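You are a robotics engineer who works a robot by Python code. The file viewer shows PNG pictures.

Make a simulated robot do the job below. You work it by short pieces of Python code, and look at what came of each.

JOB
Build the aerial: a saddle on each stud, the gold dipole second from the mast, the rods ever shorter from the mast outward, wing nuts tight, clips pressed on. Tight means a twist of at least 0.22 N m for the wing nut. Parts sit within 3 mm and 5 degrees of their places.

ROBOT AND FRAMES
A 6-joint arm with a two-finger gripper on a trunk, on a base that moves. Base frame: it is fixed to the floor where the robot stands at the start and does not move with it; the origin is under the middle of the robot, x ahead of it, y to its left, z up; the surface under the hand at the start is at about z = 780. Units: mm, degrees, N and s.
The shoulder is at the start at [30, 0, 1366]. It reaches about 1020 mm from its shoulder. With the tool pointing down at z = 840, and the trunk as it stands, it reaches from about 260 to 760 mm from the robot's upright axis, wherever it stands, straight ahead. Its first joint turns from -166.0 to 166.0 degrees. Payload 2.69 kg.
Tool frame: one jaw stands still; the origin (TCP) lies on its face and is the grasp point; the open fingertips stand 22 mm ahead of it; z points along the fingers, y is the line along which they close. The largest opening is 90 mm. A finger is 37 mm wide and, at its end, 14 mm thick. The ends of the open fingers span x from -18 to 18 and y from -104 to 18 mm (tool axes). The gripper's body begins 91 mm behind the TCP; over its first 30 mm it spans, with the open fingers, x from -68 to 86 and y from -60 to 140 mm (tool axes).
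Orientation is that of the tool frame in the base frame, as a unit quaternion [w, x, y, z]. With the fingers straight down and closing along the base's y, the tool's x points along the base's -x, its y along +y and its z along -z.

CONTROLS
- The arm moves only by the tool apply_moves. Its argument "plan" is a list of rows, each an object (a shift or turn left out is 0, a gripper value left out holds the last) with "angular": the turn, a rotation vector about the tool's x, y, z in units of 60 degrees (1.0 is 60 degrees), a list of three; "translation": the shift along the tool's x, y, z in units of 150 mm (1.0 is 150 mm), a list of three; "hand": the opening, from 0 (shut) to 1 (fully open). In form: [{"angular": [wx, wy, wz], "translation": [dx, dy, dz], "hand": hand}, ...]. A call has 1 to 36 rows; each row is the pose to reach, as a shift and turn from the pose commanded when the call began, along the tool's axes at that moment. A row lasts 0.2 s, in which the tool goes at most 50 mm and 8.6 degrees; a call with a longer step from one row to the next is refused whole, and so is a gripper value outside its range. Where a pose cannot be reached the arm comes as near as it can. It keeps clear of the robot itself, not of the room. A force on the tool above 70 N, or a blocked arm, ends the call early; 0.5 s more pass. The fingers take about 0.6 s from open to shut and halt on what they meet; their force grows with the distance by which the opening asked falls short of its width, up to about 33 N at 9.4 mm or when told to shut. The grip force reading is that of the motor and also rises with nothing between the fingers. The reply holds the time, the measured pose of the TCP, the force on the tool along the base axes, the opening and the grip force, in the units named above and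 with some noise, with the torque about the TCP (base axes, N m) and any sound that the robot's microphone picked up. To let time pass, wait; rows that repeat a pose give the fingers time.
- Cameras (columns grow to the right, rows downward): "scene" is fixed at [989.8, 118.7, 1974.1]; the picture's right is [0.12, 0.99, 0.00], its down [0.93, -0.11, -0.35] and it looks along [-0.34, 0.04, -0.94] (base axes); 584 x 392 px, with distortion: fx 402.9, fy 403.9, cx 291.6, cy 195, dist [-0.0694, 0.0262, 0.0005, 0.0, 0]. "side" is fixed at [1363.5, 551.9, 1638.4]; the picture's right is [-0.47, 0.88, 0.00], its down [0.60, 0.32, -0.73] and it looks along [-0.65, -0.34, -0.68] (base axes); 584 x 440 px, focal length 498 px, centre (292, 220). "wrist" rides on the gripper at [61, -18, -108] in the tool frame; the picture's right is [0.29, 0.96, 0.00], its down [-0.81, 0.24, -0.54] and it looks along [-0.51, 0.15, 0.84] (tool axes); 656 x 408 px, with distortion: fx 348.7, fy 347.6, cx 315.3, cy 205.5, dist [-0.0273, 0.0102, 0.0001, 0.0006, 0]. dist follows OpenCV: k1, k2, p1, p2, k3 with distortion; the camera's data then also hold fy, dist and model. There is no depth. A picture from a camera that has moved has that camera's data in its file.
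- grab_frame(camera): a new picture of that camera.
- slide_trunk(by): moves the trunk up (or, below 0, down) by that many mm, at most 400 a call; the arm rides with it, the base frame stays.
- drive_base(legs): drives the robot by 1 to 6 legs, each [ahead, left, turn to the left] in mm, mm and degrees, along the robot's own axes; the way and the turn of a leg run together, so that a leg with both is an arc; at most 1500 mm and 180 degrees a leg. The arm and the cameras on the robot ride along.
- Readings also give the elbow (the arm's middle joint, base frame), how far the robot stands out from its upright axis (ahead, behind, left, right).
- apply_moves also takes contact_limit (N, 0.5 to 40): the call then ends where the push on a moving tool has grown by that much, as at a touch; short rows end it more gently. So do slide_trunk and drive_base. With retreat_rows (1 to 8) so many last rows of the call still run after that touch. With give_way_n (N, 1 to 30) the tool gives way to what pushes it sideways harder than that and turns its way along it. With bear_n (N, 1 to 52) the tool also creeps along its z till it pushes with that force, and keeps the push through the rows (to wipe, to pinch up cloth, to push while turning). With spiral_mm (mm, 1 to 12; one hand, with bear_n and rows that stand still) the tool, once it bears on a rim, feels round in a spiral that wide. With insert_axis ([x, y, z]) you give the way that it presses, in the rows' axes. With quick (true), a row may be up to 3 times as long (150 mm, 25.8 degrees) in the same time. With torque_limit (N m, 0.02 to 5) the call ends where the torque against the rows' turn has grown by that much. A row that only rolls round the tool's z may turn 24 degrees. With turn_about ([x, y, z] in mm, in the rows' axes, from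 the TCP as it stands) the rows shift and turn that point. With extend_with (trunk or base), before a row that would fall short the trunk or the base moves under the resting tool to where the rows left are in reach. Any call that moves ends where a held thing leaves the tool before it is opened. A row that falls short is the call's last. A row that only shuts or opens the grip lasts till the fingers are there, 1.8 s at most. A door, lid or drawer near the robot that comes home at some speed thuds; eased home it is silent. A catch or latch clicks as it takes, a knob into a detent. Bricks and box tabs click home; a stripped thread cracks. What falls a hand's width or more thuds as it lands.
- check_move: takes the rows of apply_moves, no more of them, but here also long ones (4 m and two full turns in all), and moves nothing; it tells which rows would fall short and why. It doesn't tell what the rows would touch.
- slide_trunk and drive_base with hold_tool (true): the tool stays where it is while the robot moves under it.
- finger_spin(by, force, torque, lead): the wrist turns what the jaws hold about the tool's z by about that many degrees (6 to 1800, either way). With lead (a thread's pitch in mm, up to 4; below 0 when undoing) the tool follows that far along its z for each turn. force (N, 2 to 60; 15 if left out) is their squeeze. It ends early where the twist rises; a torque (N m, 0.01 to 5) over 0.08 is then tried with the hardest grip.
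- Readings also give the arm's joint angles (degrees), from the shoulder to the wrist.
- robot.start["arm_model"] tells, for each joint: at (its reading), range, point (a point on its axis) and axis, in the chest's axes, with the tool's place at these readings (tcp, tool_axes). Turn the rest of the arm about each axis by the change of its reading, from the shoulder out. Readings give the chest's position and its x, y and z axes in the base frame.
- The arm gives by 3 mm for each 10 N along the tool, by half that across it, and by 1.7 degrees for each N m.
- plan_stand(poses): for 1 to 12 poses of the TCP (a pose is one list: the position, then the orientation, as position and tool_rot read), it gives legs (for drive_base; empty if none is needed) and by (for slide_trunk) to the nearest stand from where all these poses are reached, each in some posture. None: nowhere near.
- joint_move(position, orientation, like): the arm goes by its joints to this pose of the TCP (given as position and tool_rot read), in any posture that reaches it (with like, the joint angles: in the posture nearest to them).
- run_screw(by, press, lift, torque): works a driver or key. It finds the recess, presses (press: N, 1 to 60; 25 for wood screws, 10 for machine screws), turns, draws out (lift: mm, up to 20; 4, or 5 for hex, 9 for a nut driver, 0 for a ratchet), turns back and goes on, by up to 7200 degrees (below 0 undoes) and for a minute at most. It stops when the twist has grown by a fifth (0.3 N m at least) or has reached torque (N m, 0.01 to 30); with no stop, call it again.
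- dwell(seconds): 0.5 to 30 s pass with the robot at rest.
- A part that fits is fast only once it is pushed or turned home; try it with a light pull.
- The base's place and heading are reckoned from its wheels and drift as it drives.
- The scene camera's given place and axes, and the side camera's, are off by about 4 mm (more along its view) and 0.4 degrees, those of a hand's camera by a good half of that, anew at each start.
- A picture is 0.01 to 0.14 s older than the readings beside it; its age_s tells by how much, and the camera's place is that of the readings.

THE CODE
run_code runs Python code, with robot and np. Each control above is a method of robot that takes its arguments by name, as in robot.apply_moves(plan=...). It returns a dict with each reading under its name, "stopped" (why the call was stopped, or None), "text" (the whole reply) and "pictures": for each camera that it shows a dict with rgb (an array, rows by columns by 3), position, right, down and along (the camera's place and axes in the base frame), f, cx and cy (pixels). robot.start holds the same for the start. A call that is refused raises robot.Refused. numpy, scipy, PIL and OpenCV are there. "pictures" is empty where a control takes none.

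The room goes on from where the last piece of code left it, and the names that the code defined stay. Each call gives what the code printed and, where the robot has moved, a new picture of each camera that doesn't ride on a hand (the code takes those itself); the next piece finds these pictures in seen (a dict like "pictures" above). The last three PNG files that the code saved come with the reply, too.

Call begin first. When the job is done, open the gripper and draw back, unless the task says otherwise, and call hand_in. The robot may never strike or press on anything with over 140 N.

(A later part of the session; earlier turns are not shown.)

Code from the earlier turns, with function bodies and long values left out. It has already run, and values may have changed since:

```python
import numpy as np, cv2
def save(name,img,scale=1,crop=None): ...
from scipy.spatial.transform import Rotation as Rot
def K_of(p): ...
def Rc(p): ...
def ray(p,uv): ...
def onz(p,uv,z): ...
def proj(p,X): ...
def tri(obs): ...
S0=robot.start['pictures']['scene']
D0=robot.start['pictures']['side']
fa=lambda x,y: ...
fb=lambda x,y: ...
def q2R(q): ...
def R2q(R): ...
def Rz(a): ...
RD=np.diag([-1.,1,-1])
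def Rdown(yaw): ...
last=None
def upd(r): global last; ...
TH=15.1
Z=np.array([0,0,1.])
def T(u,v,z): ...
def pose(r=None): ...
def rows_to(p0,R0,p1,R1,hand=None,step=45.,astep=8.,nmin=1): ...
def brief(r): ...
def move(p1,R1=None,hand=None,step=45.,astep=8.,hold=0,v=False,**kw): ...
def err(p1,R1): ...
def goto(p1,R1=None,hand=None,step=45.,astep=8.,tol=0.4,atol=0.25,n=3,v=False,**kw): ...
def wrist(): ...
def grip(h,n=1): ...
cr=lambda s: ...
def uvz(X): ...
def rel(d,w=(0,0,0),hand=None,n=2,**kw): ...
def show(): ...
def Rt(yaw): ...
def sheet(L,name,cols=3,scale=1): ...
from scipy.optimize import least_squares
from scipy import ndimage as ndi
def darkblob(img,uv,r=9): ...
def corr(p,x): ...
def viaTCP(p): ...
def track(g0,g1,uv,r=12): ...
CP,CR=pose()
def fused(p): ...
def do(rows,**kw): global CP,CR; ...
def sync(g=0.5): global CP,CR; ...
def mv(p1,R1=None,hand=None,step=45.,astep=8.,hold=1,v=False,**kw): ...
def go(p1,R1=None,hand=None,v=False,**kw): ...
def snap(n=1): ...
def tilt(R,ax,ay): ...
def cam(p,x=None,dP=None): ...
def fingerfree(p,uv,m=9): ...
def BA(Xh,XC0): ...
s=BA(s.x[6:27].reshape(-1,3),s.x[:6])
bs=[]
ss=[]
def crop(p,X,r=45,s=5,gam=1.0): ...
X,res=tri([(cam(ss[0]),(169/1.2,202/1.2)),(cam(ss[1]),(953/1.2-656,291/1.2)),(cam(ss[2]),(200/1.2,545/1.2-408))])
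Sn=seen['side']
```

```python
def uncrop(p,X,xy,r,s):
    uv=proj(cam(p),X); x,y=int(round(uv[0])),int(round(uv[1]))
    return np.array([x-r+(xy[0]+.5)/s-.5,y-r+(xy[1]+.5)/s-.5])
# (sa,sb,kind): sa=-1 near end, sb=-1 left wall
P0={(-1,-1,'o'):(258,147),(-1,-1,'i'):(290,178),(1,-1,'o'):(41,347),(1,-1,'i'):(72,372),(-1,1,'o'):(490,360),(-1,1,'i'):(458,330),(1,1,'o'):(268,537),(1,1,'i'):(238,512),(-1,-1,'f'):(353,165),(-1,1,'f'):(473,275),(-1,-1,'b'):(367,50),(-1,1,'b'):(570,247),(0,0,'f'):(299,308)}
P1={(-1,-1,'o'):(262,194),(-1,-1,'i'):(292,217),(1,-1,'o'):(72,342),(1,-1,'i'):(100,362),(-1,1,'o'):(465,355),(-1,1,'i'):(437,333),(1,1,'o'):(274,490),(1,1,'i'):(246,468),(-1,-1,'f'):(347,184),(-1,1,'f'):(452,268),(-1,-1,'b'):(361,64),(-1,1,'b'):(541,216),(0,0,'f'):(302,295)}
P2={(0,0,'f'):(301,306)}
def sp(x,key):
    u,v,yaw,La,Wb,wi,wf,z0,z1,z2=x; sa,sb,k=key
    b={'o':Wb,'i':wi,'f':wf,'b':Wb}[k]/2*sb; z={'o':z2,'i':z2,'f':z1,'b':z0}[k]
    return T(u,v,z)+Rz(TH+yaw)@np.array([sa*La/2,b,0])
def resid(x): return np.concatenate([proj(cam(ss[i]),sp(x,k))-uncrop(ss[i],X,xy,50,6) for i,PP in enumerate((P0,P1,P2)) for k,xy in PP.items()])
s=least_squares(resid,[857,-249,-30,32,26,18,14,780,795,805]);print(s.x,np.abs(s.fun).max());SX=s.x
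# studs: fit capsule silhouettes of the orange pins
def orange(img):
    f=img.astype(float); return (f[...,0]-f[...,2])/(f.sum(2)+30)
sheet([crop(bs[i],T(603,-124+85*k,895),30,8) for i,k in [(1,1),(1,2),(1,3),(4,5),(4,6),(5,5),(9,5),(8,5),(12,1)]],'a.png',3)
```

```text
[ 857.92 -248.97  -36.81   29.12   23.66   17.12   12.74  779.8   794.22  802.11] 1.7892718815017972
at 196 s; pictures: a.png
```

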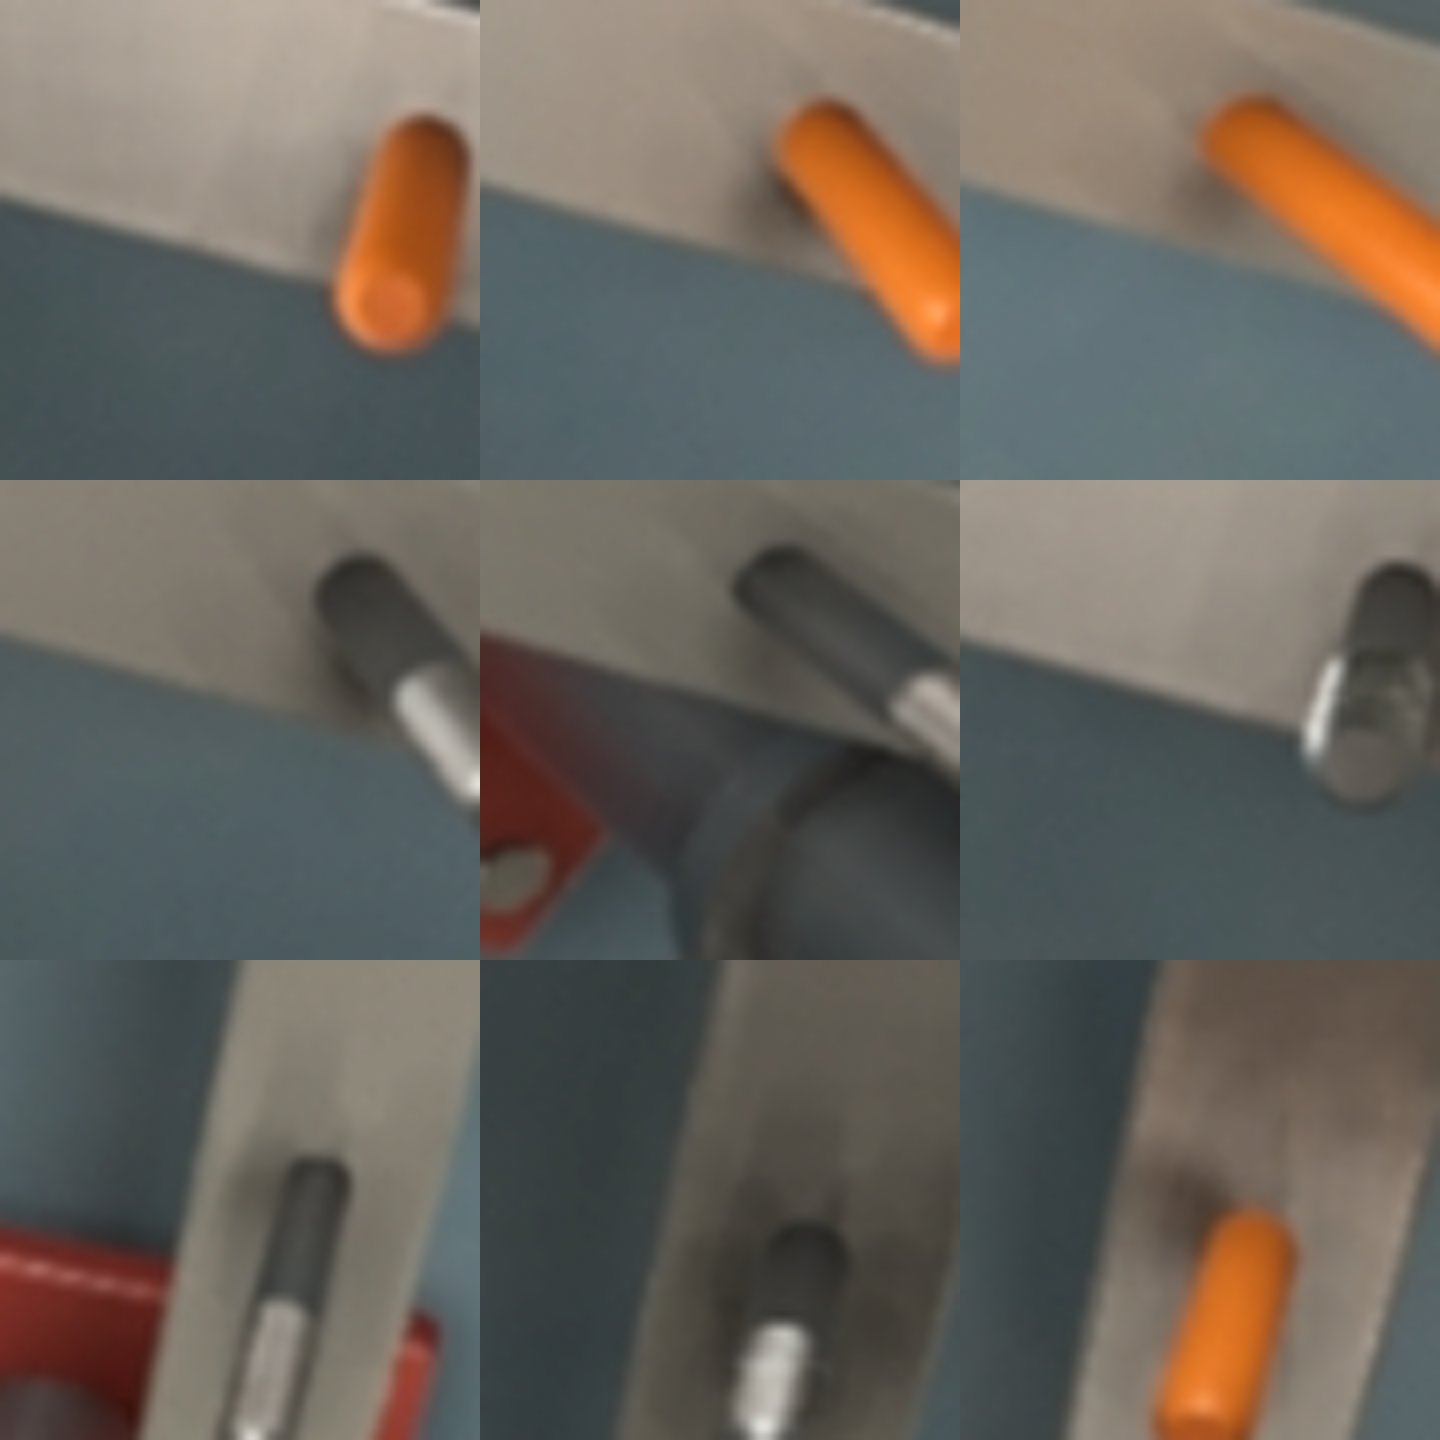

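```python
def contour_near(score,thr,uv,r=45,S=4):
    x,y=int(round(uv[0])),int(round(uv[1]))
    pad=cv2.copyMakeBorder(score.astype(np.float32),400,400,400,400,cv2.BORDER_CONSTANT,value=-9)
    c=cv2.resize(pad[y+400-r:y+400+r,x+400-r:x+400+r],None,fx=S,fy=S,interpolation=cv2.INTER_LINEAR)
    cs,_=cv2.findContours((c>thr).astype(np.uint8),cv2.RETR_EXTERNAL,cv2.CHAIN_APPROX_NONE)
    cs=[k for k in cs if len(k)>40]
    if not cs: return None
    k=max(cs,key=lambda k:cv2.pointPolygonTest(k,(float(r*S),float(r*S)),True))
    if cv2.pointPolygonTest(k,(float(r*S),float(r*S)),True)<-10*S: return None
    return (k[:,0,:]+.5)/S-.5+[x-r,y-r]
from scipy.spatial import ConvexHull
def hulldist(pts2,C):
    h=ConvexHull(pts2); return (C@h.equations[:,:2].T+h.equations[:,2]).max(1)
ang=np.linspace(0,2*np.pi,40,endpoint=False); circ=np.c_[np.cos(ang),np.sin(ang),0*ang]
def cylpts(c,prof): return np.vstack([np.array([c[0],c[1],z])+r*circ for r,z in prof])
def chroma(img):
    f=img.astype(np.float32); return (f[...,0]-f[...,2])/(f[...,0]+f[...,2]+20)
so=[]
for i,p in enumerate(bs):
    sc=chroma(p['rgb'])
    for k in range(5):
        X=T(603,-115+85*k,895); c=cam(p)
        if (X-c['position'])@c['along']<50 or np.linalg.norm(X-c['position'])>270: continue
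        uv=proj(c,X)
        if not all(fingerfree(p,proj(c,X+Z*dz),10) for dz in(-18,0,18)): continue
        C=contour_near(sc,0.33,uv)
        if C is not None: so.append((i,k,C[::4]))
print([(i,k) for i,k,_ in so])
def resid(x):
    r,z0,z1,sl=x[:4]; S=x[4:14].reshape(5,2); d=x[14:].reshape(-1,3); out=[]
    for i,k,C in so:
        c=cam(bs[i],dP=np.r_[d[i],0,0,0]); zz=sl*(k-2)
        out.append(hulldist(proj(c,cylpts(T(*S[k],0),[(r,z0+zz),(r,z1-1.5+zz),(r-1.3,z1+zz)])),C)/0.4/np.sqrt(len(C)/8))
    return np.concatenate(out+[d.ravel()/0.4])
s=least_squares(resid,np.r_[3,877,912,0,np.array([[603,-115+85*k] for k in range(5)]).ravel(),np.zeros(3*len(bs))],loss='soft_l1')
print(s.x[:4]);print(s.x[4:14].reshape(5,2));print(s.x[14:].reshape(-1,3).T, s.cost)
```

```text
[(0, 0), (0, 1), (0, 2), (1, 1), (1, 2), (1, 3), (2, 2), (2, 3), (2, 4), (3, 3), (3, 4), (4, 4), (9, 4), (10, 3), (10, 4), (11, 2), (11, 3), (12, 1), (12, 2), (13, 0), (13, 1)]
[  2.94 882.02 909.69   0.28]
[[ 600.4  -115.82]
 [ 599.92  -30.49]
 [ 599.31   54.51]
 [ 598.73  139.31]
 [ 598.18  224.21]]
[[ 0.13  0.64 -0.36  0.33  1.12 -0.   -0.   -0.   -0.   -0.2   0.11 -1.06 -0.02 -0.7 ]
 [-0.45 -0.41  0.    0.24 -0.49  0.    0.   -0.    0.    0.3   0.42  0.1   0.41 -0.27]
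 [-0.2  -0.57  0.22  0.06  0.27 -0.    0.   -0.    0.   -0.01 -0.11  0.14  0.23 -0.21]] 60.709981808667635
at 196 s; pictures: none, as the robot has not moved
```

```python
from scipy.optimize import minimize
STUD=[T(599.31-0.555*(k-2),54.35+85.0*(k-2),882+0.28*(k-2)) for k in range(7)]
BY=0.375
def box(a0,a1,b0,b1,z0,z1,extra=()):
    return np.array([[-1,0,0,a0],[1,0,0,-a1],[0,-1,0,b0],[0,1,0,-b1],[0,0,-1,z0],[0,0,1,-z1]]+list(extra),float)
def seg(p,q,ds=1.2):
    p,q=np.array(p,float),np.array(q,float);L=np.linalg.norm(q-p);n=max(2,int(round(L/ds)))
    t=(np.arange(n)+.5)/n; return np.c_[p+t[:,None]*(q-p),np.tile((q-p)/L,(n,1))]
def ring(r,z,n=24,c=(0,0)):
    a=np.linspace(0,2*np.pi,n,endpoint=False); return np.c_[c[0]+r*np.cos(a),c[1]+r*np.sin(a),z+0*a,-np.sin(a),np.cos(a),0*a]
def saddle_model(d):
    A,B,ai,bi,bt,zl,zf,zt,rh=d; ch=bt-bi
    sol=[box(-A,A,-B,B,zl,zf),box(ai,A,-B,B,0,zl),box(-A,-ai,-B,B,0,zl)]
    E=[ring(rh,zf)]
    for s in(1,-1):
        lo,hi=sorted([s*bi,s*B]); sol.append(box(-A,A,lo,hi,zf,zt,[[0,-s,1,bt-zt]]))
        E+=[seg((-A,s*B,zt),(A,s*B,zt)),seg((-A,s*bt,zt),(A,s*bt,zt)),seg((-A,s*bi,zf),(A,s*bi,zf)),seg((-A,s*bi,zt-ch),(A,s*bi,zt-ch)),seg((-ai,s*B,zl),(ai,s*B,zl))]
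        E+=[seg((s*A,-B,0),(s*A,B,0)),seg((s*A,-bi,zf),(s*A,bi,zf))]
        for t in(1,-1):
            E+=[seg((t*A,s*B,0),(t*A,s*B,zt)),seg((t*A,s*B,zt),(t*A,s*bt,zt)),seg((t*A,s*bi,zf),(t*A,s*bi,zt-ch)),seg((t*ai,s*B,0),(t*ai,s*B,zl)),seg((t*ai,s*B,0),(t*A,s*B,0))]
    return sol,np.vstack(E)
def visible(sol,Pts,o):
    vis=np.ones(len(Pts),bool); D=o-Pts; D=D/np.linalg.norm(D,axis=1)[:,None]
    for Hs in sol:
        num=-(Pts@Hs[:,:3].T+Hs[:,3]+0.05); den=D@Hs[:,:3].T
        with np.errstate(divide='ignore',invalid='ignore'): t=num/den
        t0=np.where(den<0,t,-1e9).max(1); t1=np.where(den>0,t,1e9).min(1)
        vis&=~((t1>np.maximum(t0,0)+0.05))
    return vis
def fproj(c,X):
    Y=(X-c['position'])@np.array([c['right'],c['down'],c['along']]).T
    x=Y[:,0]/Y[:,2];y=Y[:,1]/Y[:,2];r2=x*x+y*y;k1,k2,p1,p2,_=c['dist'];f=1+k1*r2+k2*r2*r2
    return np.c_[c['cx']+c['f']*(x*f+2*p1*x*y+p2*(r2+2*x*x)),c['cy']+c['fy']*(y*f+p1*(r2+2*y*y)+2*p2*x*y)]
def grads(img,sig):
    g=np.sqrt(img.astype(np.float32)/255.)*255; g=cv2.GaussianBlur(g,(0,0),sig)
    return cv2.Sobel(g,cv2.CV_32F,1,0,ksize=1),cv2.Sobel(g,cv2.CV_32F,0,1,ksize=1)
def samp(G,uv):
    return np.stack([ndi.map_coordinates(G[...,i],[uv[:,1],uv[:,0]],order=1,mode='constant') for i in range(3)],1)
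def edgepts(c,model,P,R,vis=None):
    sol,E=model
    if vis is None: vis=visible(sol,E[:,:3],R.T@(c['position']-P))
    X=P+E[vis,:3]@R.T; uv=fproj(c,X); t=fproj(c,X+E[vis,3:]@R.T*0.5)-uv
    L=np.linalg.norm(t,axis=1)+1e-9
    return uv,np.c_[-t[:,1],t[:,0]]/L[:,None],L,vis
def escore(c,G,model,P,R,vis=None):
    uv,n,L,vis=edgepts(c,model,P,R,vis)
    g=np.linalg.norm(samp(G[0],uv)*n[:,:1]+samp(G[1],uv)*n[:,1:],axis=1)
    return (np.sqrt(g+2)*L).sum()/L.sum()
def overlay(p,model,P,R,r=50,s=6,gam=0.55,c=None,ctr=None):
    c=c or cam(p); X=P+R@np.array([0,0,12.]) if ctr is None else ctr
    uv=fproj(c,X[None])[0]; x,y=int(round(uv[0])),int(round(uv[1]))
    pad=cv2.copyMakeBorder(p['rgb'],400,400,400,400,cv2.BORDER_CONSTANT)
    im=cv2.resize((255*(pad[y+400-r:y+400+r,x+400-r:x+400+r]/255.)**gam).astype(np.uint8),None,fx=s,fy=s,interpolation=cv2.INTER_CUBIC)
    for q in edgepts(c,model,P,R)[0]: cv2.circle(im,(int(round((q[0]-x+r+.5)*s-.5)),int(round((q[1]-y+r+.5)*s-.5))),1,(255,0,0),-1)
    return im
SD=np.array([14.5,12,10.5,6.4,8.5,10,14.4,22.3,3.4]); SM=saddle_model(SD); ZT=780.
def fit_flat(p,model,u,v,yaw,z=ZT,sigs=(2,0.8)):
    c=cam(p); x=np.array([u,v,yaw],float)
    for sig in sigs:
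        G=grads(p['rgb'],sig); vis=edgepts(c,model,T(x[0],x[1],z),Rz(TH+x[2]))[3]
        f=lambda x:-escore(c,G,model,T(x[0],x[1],z),Rz(TH+x[2]),vis)
        o=minimize(f,x,method='Nelder-Mead',options=dict(initial_simplex=np.vstack([x,x+np.diag([1,1,3.])*sig*0.5]),xatol=0.02,fatol=1e-4)); x=o.x
    return x,-o.fun
ims=[]
for p in ss[:3]:
    x,sc=fit_flat(p,SM,857.9,-249,-36.8);print(x,sc); ims.append(overlay(p,SM,T(x[0],x[1],ZT),Rz(TH+x[2])))
sheet(ims,'a.png',3,0.85)
```

```text
[ 858.15 -249.11  -36.84] 6.4253187674558125
[ 856.89 -248.79  -37.2 ] 6.699472125995194
[ 857.31 -248.23  -36.85] 4.5619967855568095
at 196 s; pictures: a.png
```

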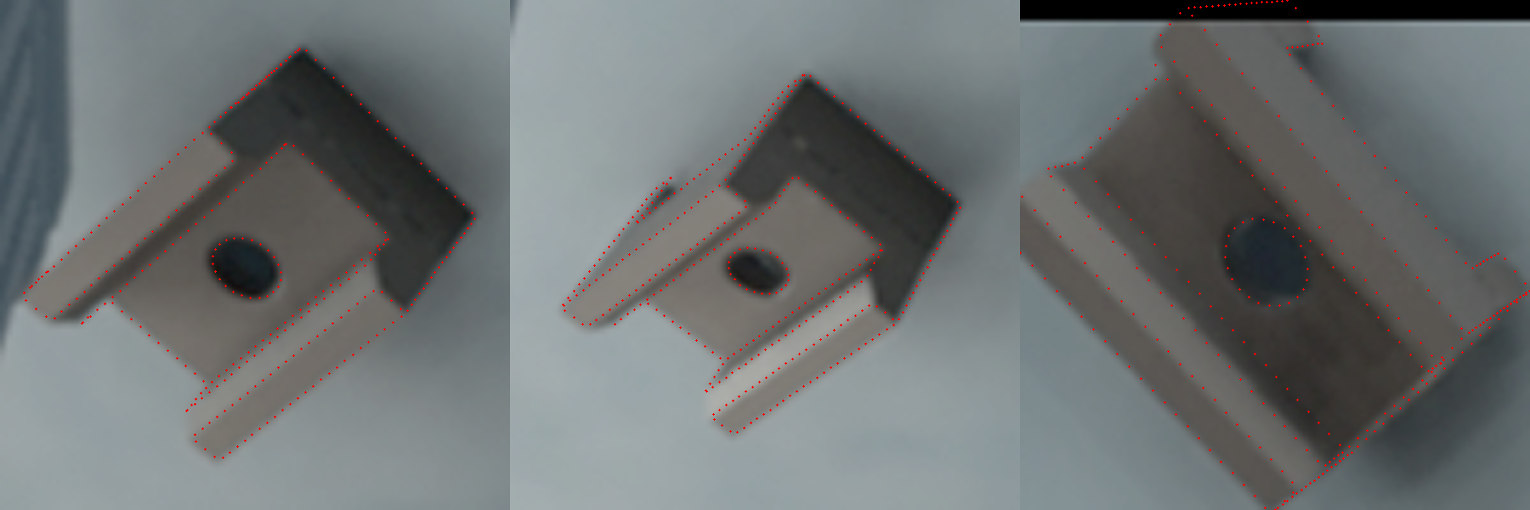

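```python
go(T(837,-180,930),Rt(0))
sv=[]
for (u,v) in [(800,-380),(850,-100),(870,60),(860,300),(800,420)]:
    go(T(u,v,930),Rt(0)); sv.append(snap(2))
sheet(sv,'a.png',2,1.2)
# rod lengths from the first wrist picture and the scene picture
ends={'dip':((117,380),(195,682)),1:((181,377),(252,636)),2:((215,335),(306,647)),3:((270,361),(336,580)),4:((316,355),(378,553)),5:((346,305),(435,574)),6:((393,308),(473,538))}
for k,(a,b) in ends.items(): print(k,np.linalg.norm(onz(S0,fa(*a),811)-onz(S0,fa(*b),811)))
```

```text
dip 318.098512893049
1 275.4270147958058
2 334.93658831626834
3 236.80378350914603
4 215.60763917011292
5 295.74317650286065
6 255.1353706772948
at 214 s; pictures: scene, side, a.png
```

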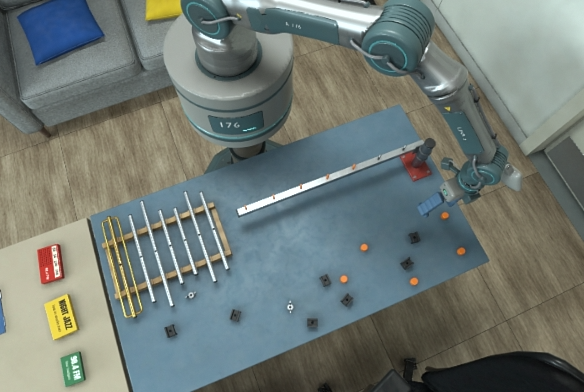

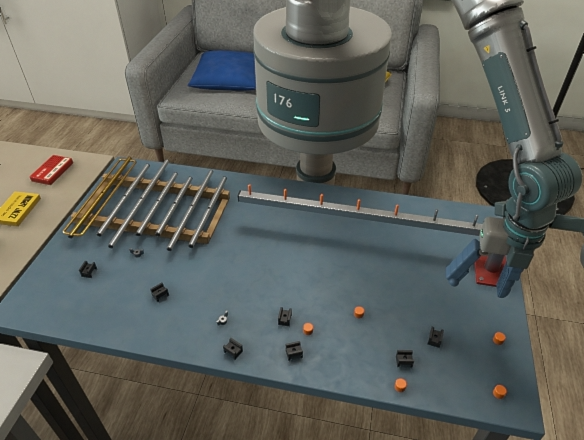

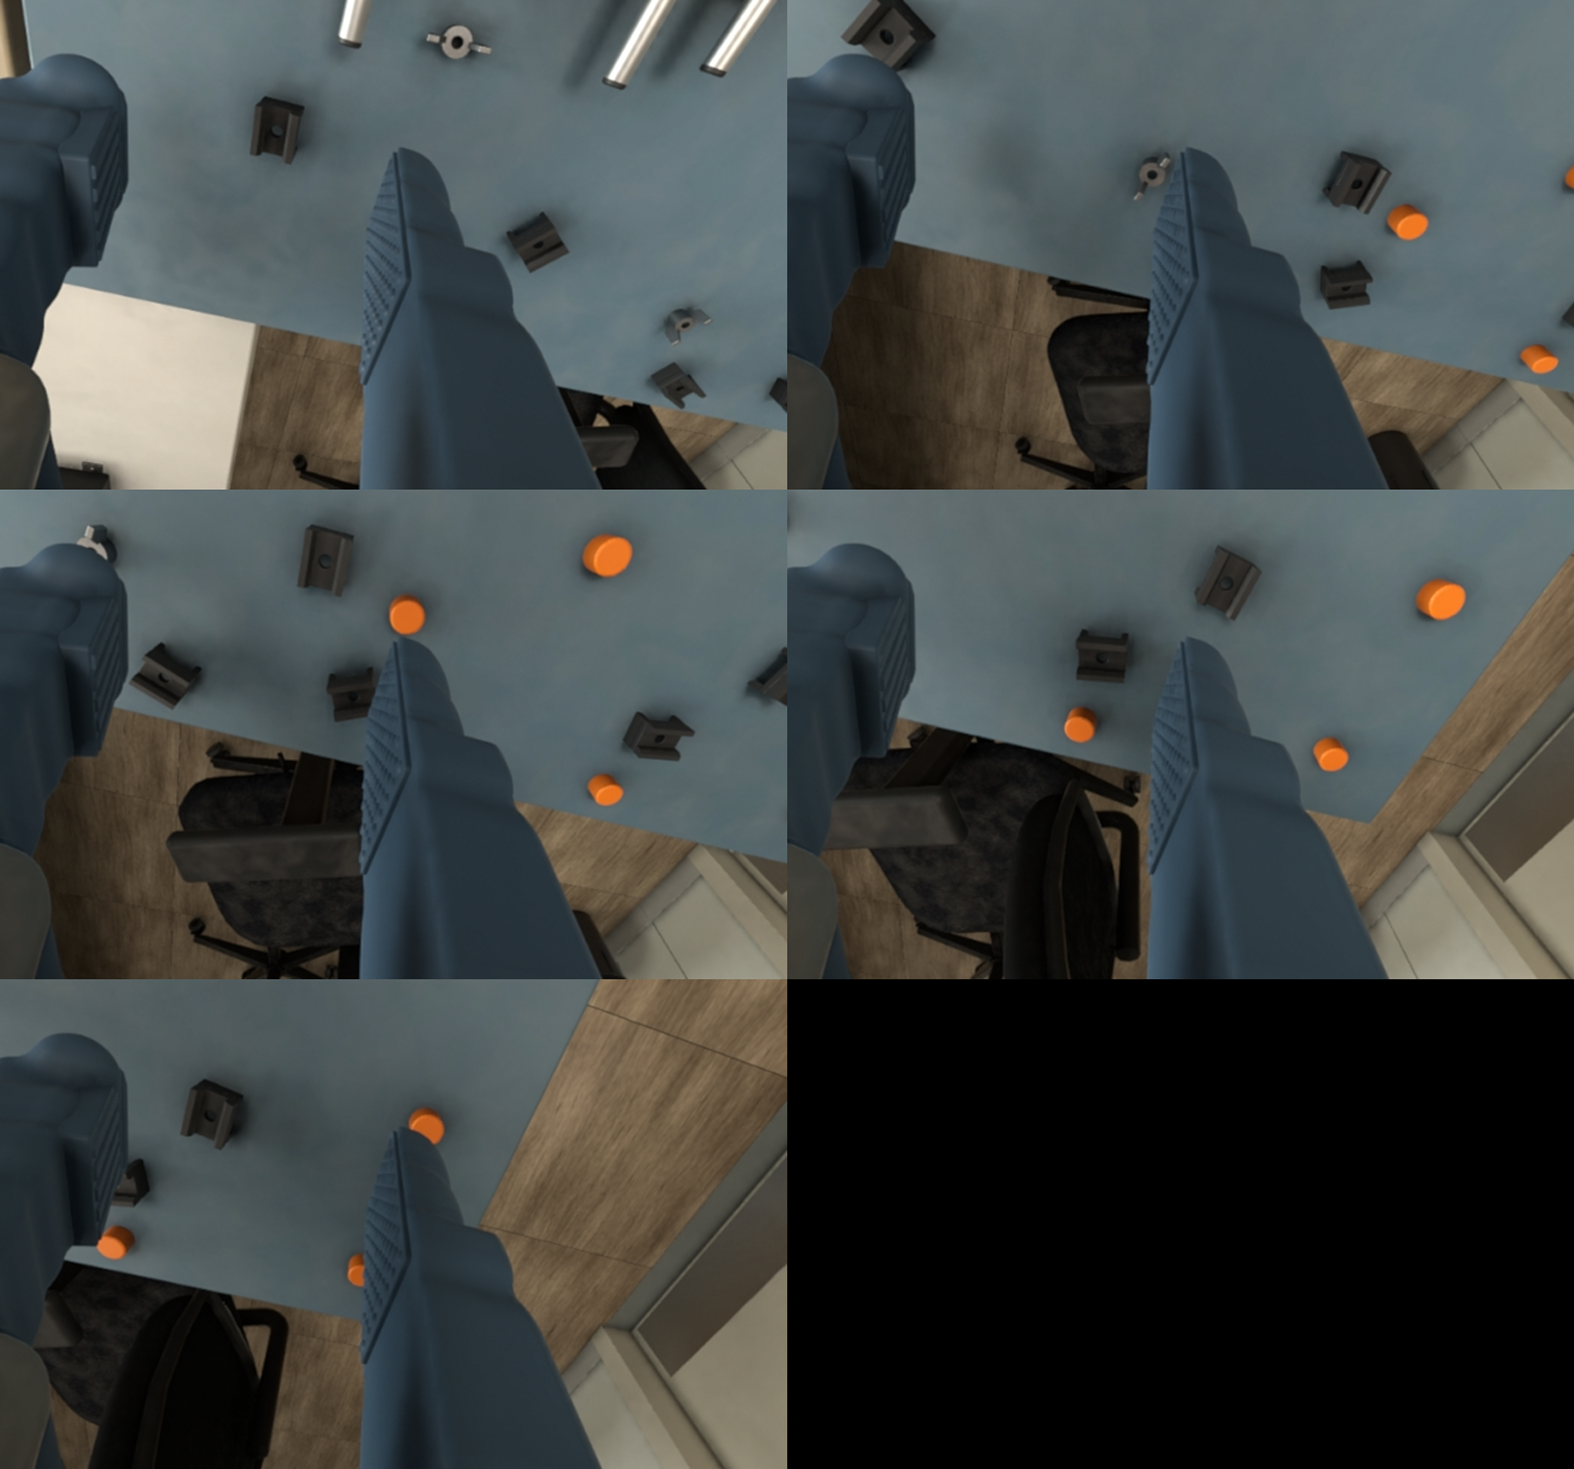

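```python
def sheetpx(x,y,sc=1.2,cols=2):
    X,Y=(x+.5)/sc-.5,(y+.5)/sc-.5; i=int(Y//408)*cols+int(X//656); return i,(X%656,Y%408)
def find_flat(p,model,u,v,yaws=range(0,180,10),z=ZT):
    c=cam(p);G=grads(p['rgb'],1.5)
    best=sorted([(-escore(c,G,model,T(u,v,z),Rz(TH+y)),y) for y in yaws])[:3]
    res=[fit_flat(p,model,u,v,y,z,(1.5,0.8)) for _,y in best]
    return max(res,key=lambda t:t[1])
SAD={};ims=[]
for nm,xy in dict(A=(276,130),B=(539,245),C=(326,561),D=(165,677),E=(1346,288),F=(1102,659),G=(1227,583)).items():
    i,uv=sheetpx(*xy); X=uvz(onz(cam(sv[i]),uv,794.4)); x,sc=find_flat(sv[i],SM,X[0],X[1]); SAD[nm]=x; print(nm,x,sc)
    ims.append(overlay(sv[i],SM,T(x[0],x[1],ZT),Rz(TH+x[2]),35,5))
sheet(ims,'a.png',4)
CLIP={};NUT={}
for nm,xy in dict(a=(407,615),b=(609,555),c=(1080,726),d=(1442,600),e=(1331,755)).items():
    i,uv=sheetpx(*xy); CLIP[nm]=uvz(onz(cam(sv[i]),uv,796))[:2]
for nm,xy in dict(m=(457,42),n=(1152,175)).items():
    i,uv=sheetpx(*xy); NUT[nm]=uvz(onz(cam(sv[i]),uv,790))[:2]
print(CLIP,NUT)
X,res=tri([(cam(bs[5]),sheetpx(1457,1303)[1]),(cam(bs[7]),(191,256)),(cam(bs[8]),(824-656,378))]);print('mast top',uvz(X),res)
sheet([crop(bs[i],T(610,430,900),90,3.5,0.7) for i in (5,6,7,8)],'b.png',2)
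```

```text
A [ 831.62 -432.42    1.74] 5.306333316287145
B [ 858.37 -247.28  143.17] 5.3745977299851235
C [861.46  29.25   2.44] 4.799364361042415
D [958.04 -53.59  67.1 ] 5.970492617030013
E [936.78  65.63 116.52] 5.337339131826482
F [907.44 275.92 100.87] 5.01503011029293
G [844.66 333.74  -8.05] 4.643337020384907
{'a': array([876.42,  81.17]), 'b': array([813.97, 175.23]), 'c': array([958.62, 272.18]), 'd': array([817.61, 454.2 ]), 'e': array([932.68, 445.61])} {'m': array([ 757.08, -348.28]), 'n': array([894.53, -94.35])}
mast top [624.93 455.02 933.57] [0.31 0.32 0.44]
at 214 s; pictures: a.png, b.png
```

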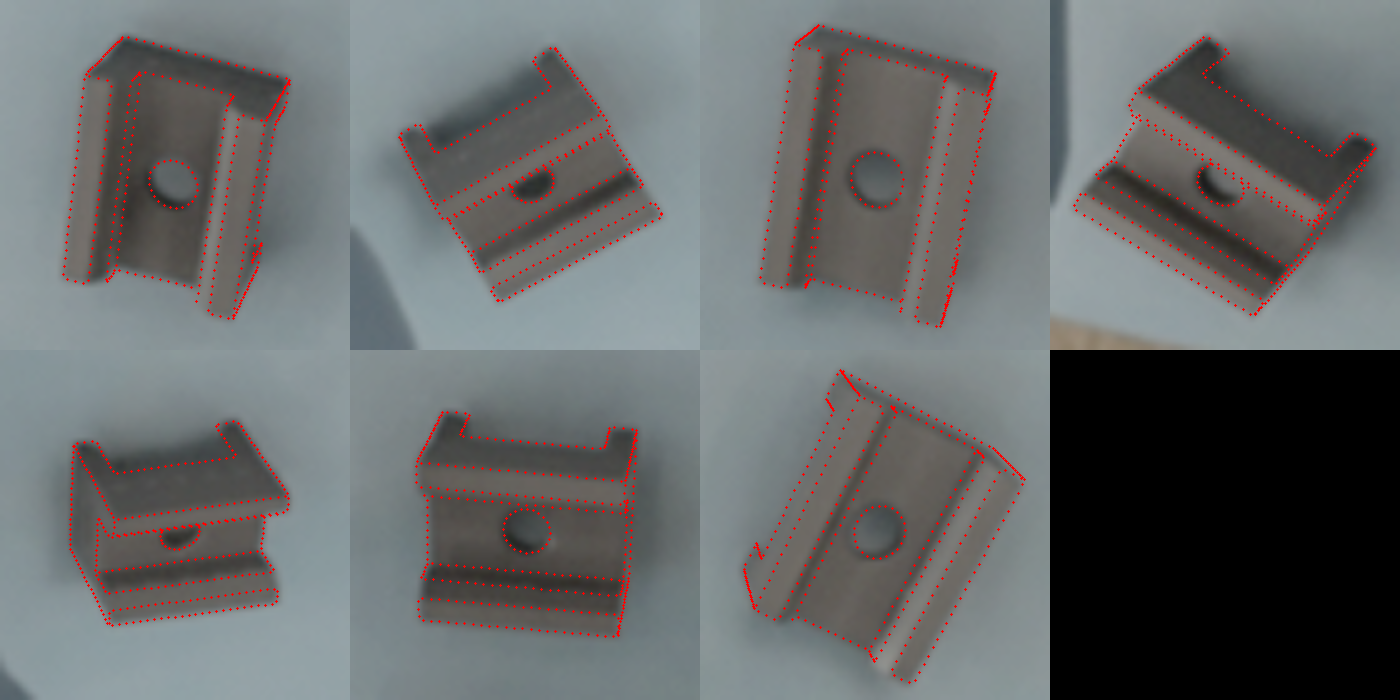

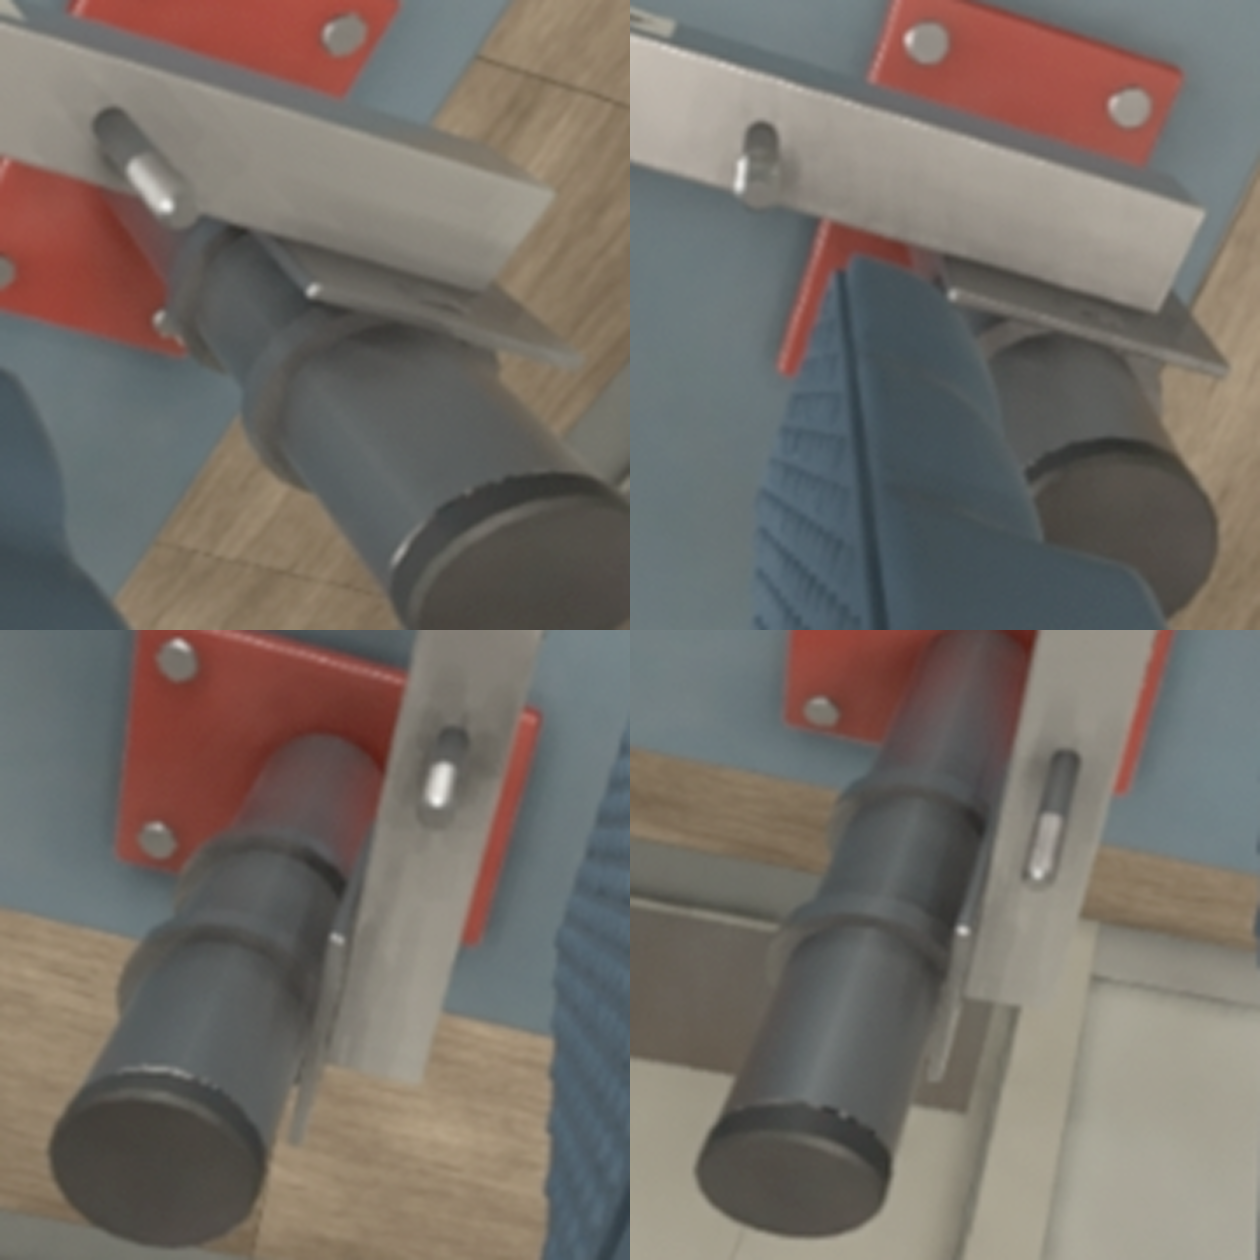

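```python
def toolyaw(R=None):
    R=CR if R is None else R
    M=R@RD.T; return (np.degrees(np.arctan2(M[1,0],M[0,0]))-TH+180)%360-180
def wrap(a,m=360): return (a+m/2)%m-m/2
def azim(P):
    c=np.array(last['chest position']); return np.degrees(np.arctan2(P[1]-c[1],P[0]-c[0]))
def j7(P,yaw): return azim(P)-(TH+yaw)
def turn_to(P,yaw,**kw):
    """go to P with the tool down, turning through the unwrapped yaw (not the short way)"""
    y0=azim(CP)-TH-(last['joint angles'][6]+last['joint angles'][4]); y0=y0+wrap(toolyaw()-y0)
    n=int(np.ceil(abs(yaw-y0)/150)) or 1; P0=CP.copy()
    for i in range(1,n): mv(P0+(P-P0)*i/n,Rt(y0+(yaw-y0)*i/n),hold=0,**kw)
    return go(P,Rt(yaw),**kw)
def sad_grasp_pose(x,yaw,gap,z): return T(x[0],x[1],z)+Rt(yaw)[:,1]*(14.5+gap)
x=SAD['G'];yaw=x[2]+90
turn_to(sad_grasp_pose(x,yaw,6,930),yaw,hand=46/90)
go(sad_grasp_pose(x,yaw,6,845)); p=snap(2)
x,sc=fit_flat(p,SM,*x);print(x,sc); SAD['G']=x
ims=[overlay(p,SM,T(x[0],x[1],ZT),Rz(TH+x[2]))]
go(sad_grasp_pose(x,yaw,6,810),step=20)
r=mv(sad_grasp_pose(x,yaw,6,797),step=1.5,contact_limit=3,v=True)
print(r['text'])
p2=snap(2);print(brief(last),uvz(p2['P']))
x2,sc=fit_flat(p2,SM,*x);print(x2,sc)
ims.append(overlay(p2,SM,T(x2[0],x2[1],ZT),Rz(TH+x2[2])))
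sheet(ims,'a.png',2);save('b.png',p2['rgb'],2)
```

```text
[844.21 333.75  -8.61] 4.681614148502742
t=221.7 uvz=(821.2,337.0,800.9) F=[0.2, 0.4, -0.4] M=[0.0, 0.0, 0.01] w=46.0 g=0.1 STOP:stopped in row 9: the force on the tool changed by as much as was asked; the commanded pose now lies on the row's line, as far along as the tool got | joints allow a turn about the tool's z of: [220.0, -120.0] | stopped in row 9: the force on the tool changed by as much as was asked; the commanded pose now lies on the row's line, as far along as the tool got
clock: 221.7
position: [705.1, 539.3, 800.9]
tool_rot: [0.001, 0.75, -0.661, 0.0]
force: [0.2, 0.4, -0.4]
moment: [0.0, 0.0, 0.01]
width: 46.0
grasp_force: 0.1
joint angles: [-49.2, 82.8, 0.0, 62.6, 0.1, 34.3, -48.6]
elbow: [541.9, 352.2, 1330.6]
joints allow a turn about the tool's z of: [220.0, -120.0]
trunk travel left (down, up): [-387.0, 153.0]
robot x, y, heading: [244.7, 42.5, -0.3]
stands out: [526.0, 270.0, 563.0, 270.0]
chest position: [245.2, 49.1, 1317.7]
chest axes: [[1.0, -0.0086, -0.0029], [0.0086, 1.0, -0.0029], [0.0029, 0.0029, 1.0]]
stopped in row 9: the force on the tool changed by as much as was asked; the commanded pose now lies on the row's line, as far along as the tool got
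t=222.2 uvz=(821.3,337.0,801.0) F=[0.12, 0.1, -0.1] M=[-0.01, 0.01, -0.01] w=46.0 g=0.0 [822.99 335.93 801.81]
[844.37 333.04  -8.54] 4.546355343823656
at 222 s; pictures: scene, side, a.png, b.png
```

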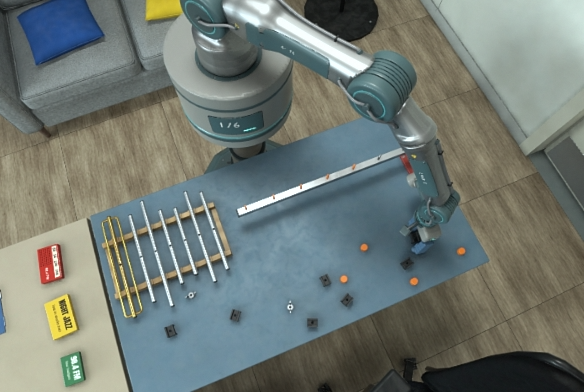

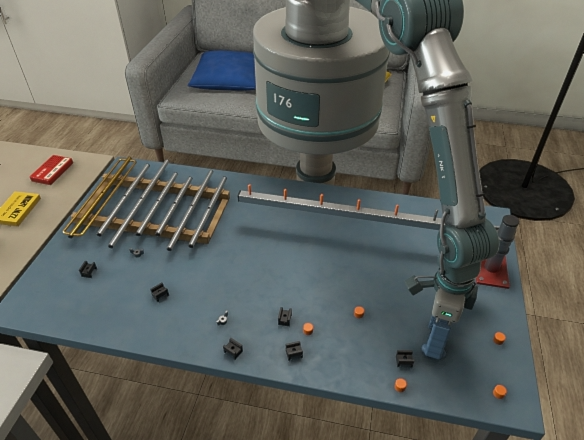

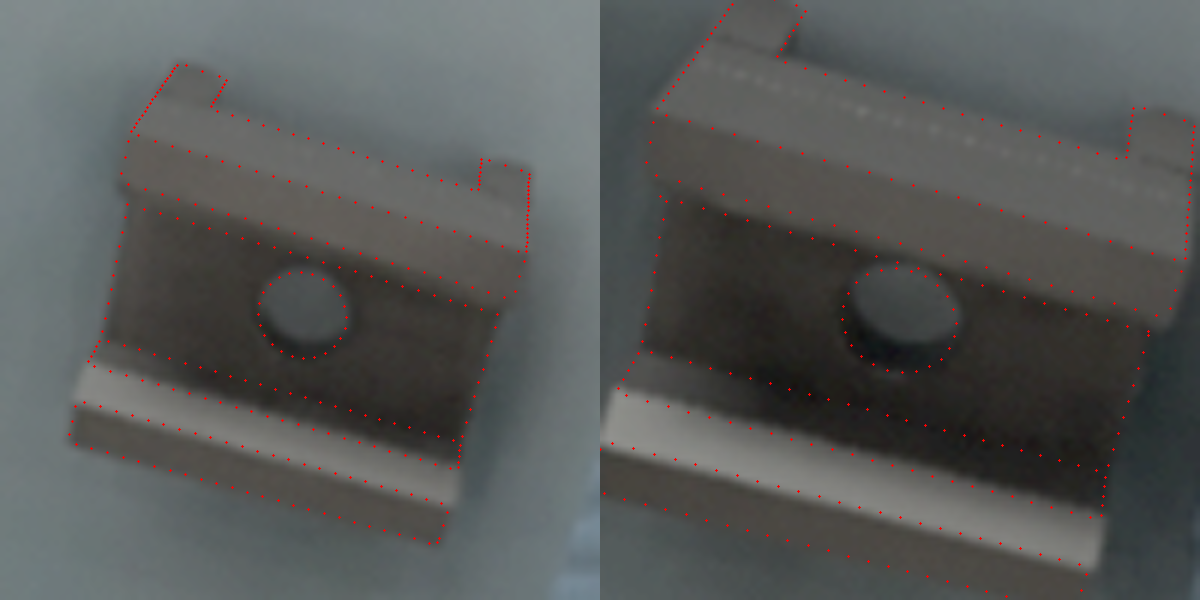

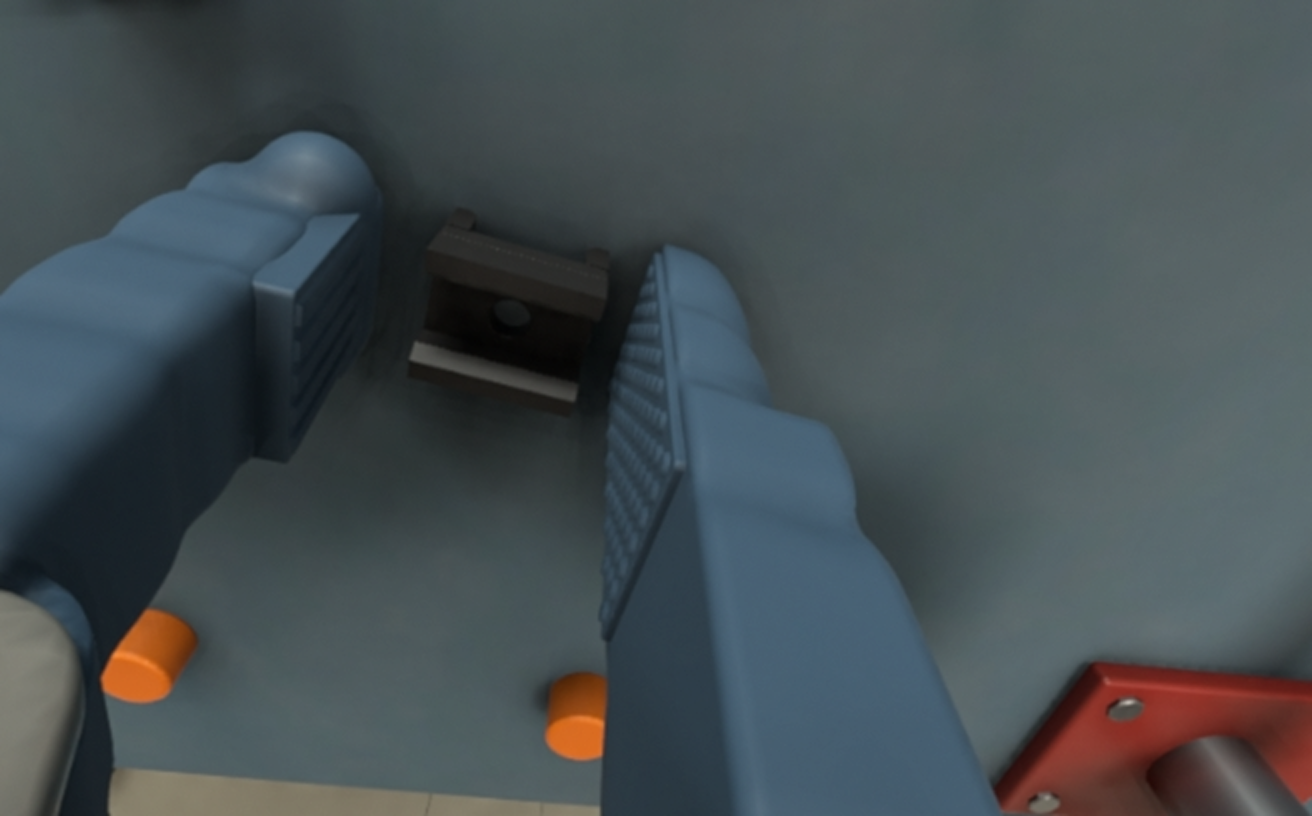

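```python
sync(0.7)
mv(CP+Z*1.2)
go(sad_grasp_pose(x2,x2[2]+90,1.5,802.7),Rt(x2[2]+90),v=True)
r=grip(33/90);print(brief(r))
r=grip(20/90);print(brief(r))
go(CP+Z*40,step=15,v=True)
def toolcam(p):
    q=dict(p);q['P']=np.zeros(3);q['R']=np.eye(3);return cam(q)
# part frame in the tool: a along tool y, z up = -tool z
R_ST=np.array([[0,1,0],[1,0,0],[0,0,-1.]]).T
def fit_hand(p,model,x0,R0=R_ST,free=(0,1,2,3,4,5),sigs=(2,0.8),prior=None,piv=np.array([0,0,14.4])):
    """x: place of the point piv in the tool frame, and a small turn (tool axes)"""
    c=toolcam(p); x=np.array(x0,float); free=list(free)
    def PR(x):
        R=Rot.from_rotvec(x[3:],degrees=True).as_matrix()@R0; return x[:3]-R@piv,R
    for sig in sigs:
        G=grads(p['rgb'],sig); vis=edgepts(c,model,*PR(x))[3]
        def f(y):
            xx=x.copy();xx[free]=y; return -escore(c,G,model,*PR(xx),vis)+(0 if prior is None else 0.01*(((xx-x0)/prior)**2).sum())
        st=np.diag(np.array([1,1,1,3,3,3.])[free])*sig*0.5
        o=minimize(f,x[free],method='Nelder-Mead',options=dict(initial_simplex=np.vstack([x[free],x[free]+st]),xatol=0.02,fatol=1e-4,maxfev=1500)); x[free]=o.x
    return x,-o.fun,PR(x)
ph=snap(3)
for fr in [(0,1,5),(0,1,2,5),(0,1,2,3,4,5)]:
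    xh,sc,(Ph,Rh)=fit_hand(ph,SM,[0,-14.5,8.3,0,0,0],free=fr);print(xh,sc)
save('a.png',overlay(ph,SM,Ph,Rh,70,6,c=toolcam(ph)));save('b.png',ph['rgb'],2)
```

```text
t=223.4 uvz=(828.9,335.4,801.6) F=[0.4, 0.6, -0.2] M=[-0.01, 0.03, 0.03] w=46.0 g=0.1 | joints allow a turn about the tool's z of: [220.0, -120.0]
t=223.9 uvz=(828.7,335.7,802.0) F=[-0.15, -0.18, 0.15] M=[0.04, -0.02, -0.01] w=33.1 g=0.4 | joints allow a turn about the tool's z of: [220.0, -120.0]
t=224.7 uvz=(828.5,336.0,801.9) F=[-0.18, -0.16, 0.0] M=[-0.02, 0.0, -0.01] w=28.2 g=29.2 | joints allow a turn about the tool's z of: [220.0, -120.0]
t=225.8 uvz=(829.2,336.6,843.7) F=[-0.8, 0.1, -0.2] M=[0.04, 0.0, -0.04] w=28.2 g=29.2 | joints allow a turn about the tool's z of: [220.0, -120.0]
[  0.06 -13.85   8.3    0.     0.     0.09] 5.65661038410238
[  0.51 -13.88   7.4    0.     0.     0.13] 5.705012091879939
[  0.63 -13.86   7.24  -0.14   0.42   0.02] 5.715798241893753
at 226 s; pictures: scene, side, a.png, b.png
```

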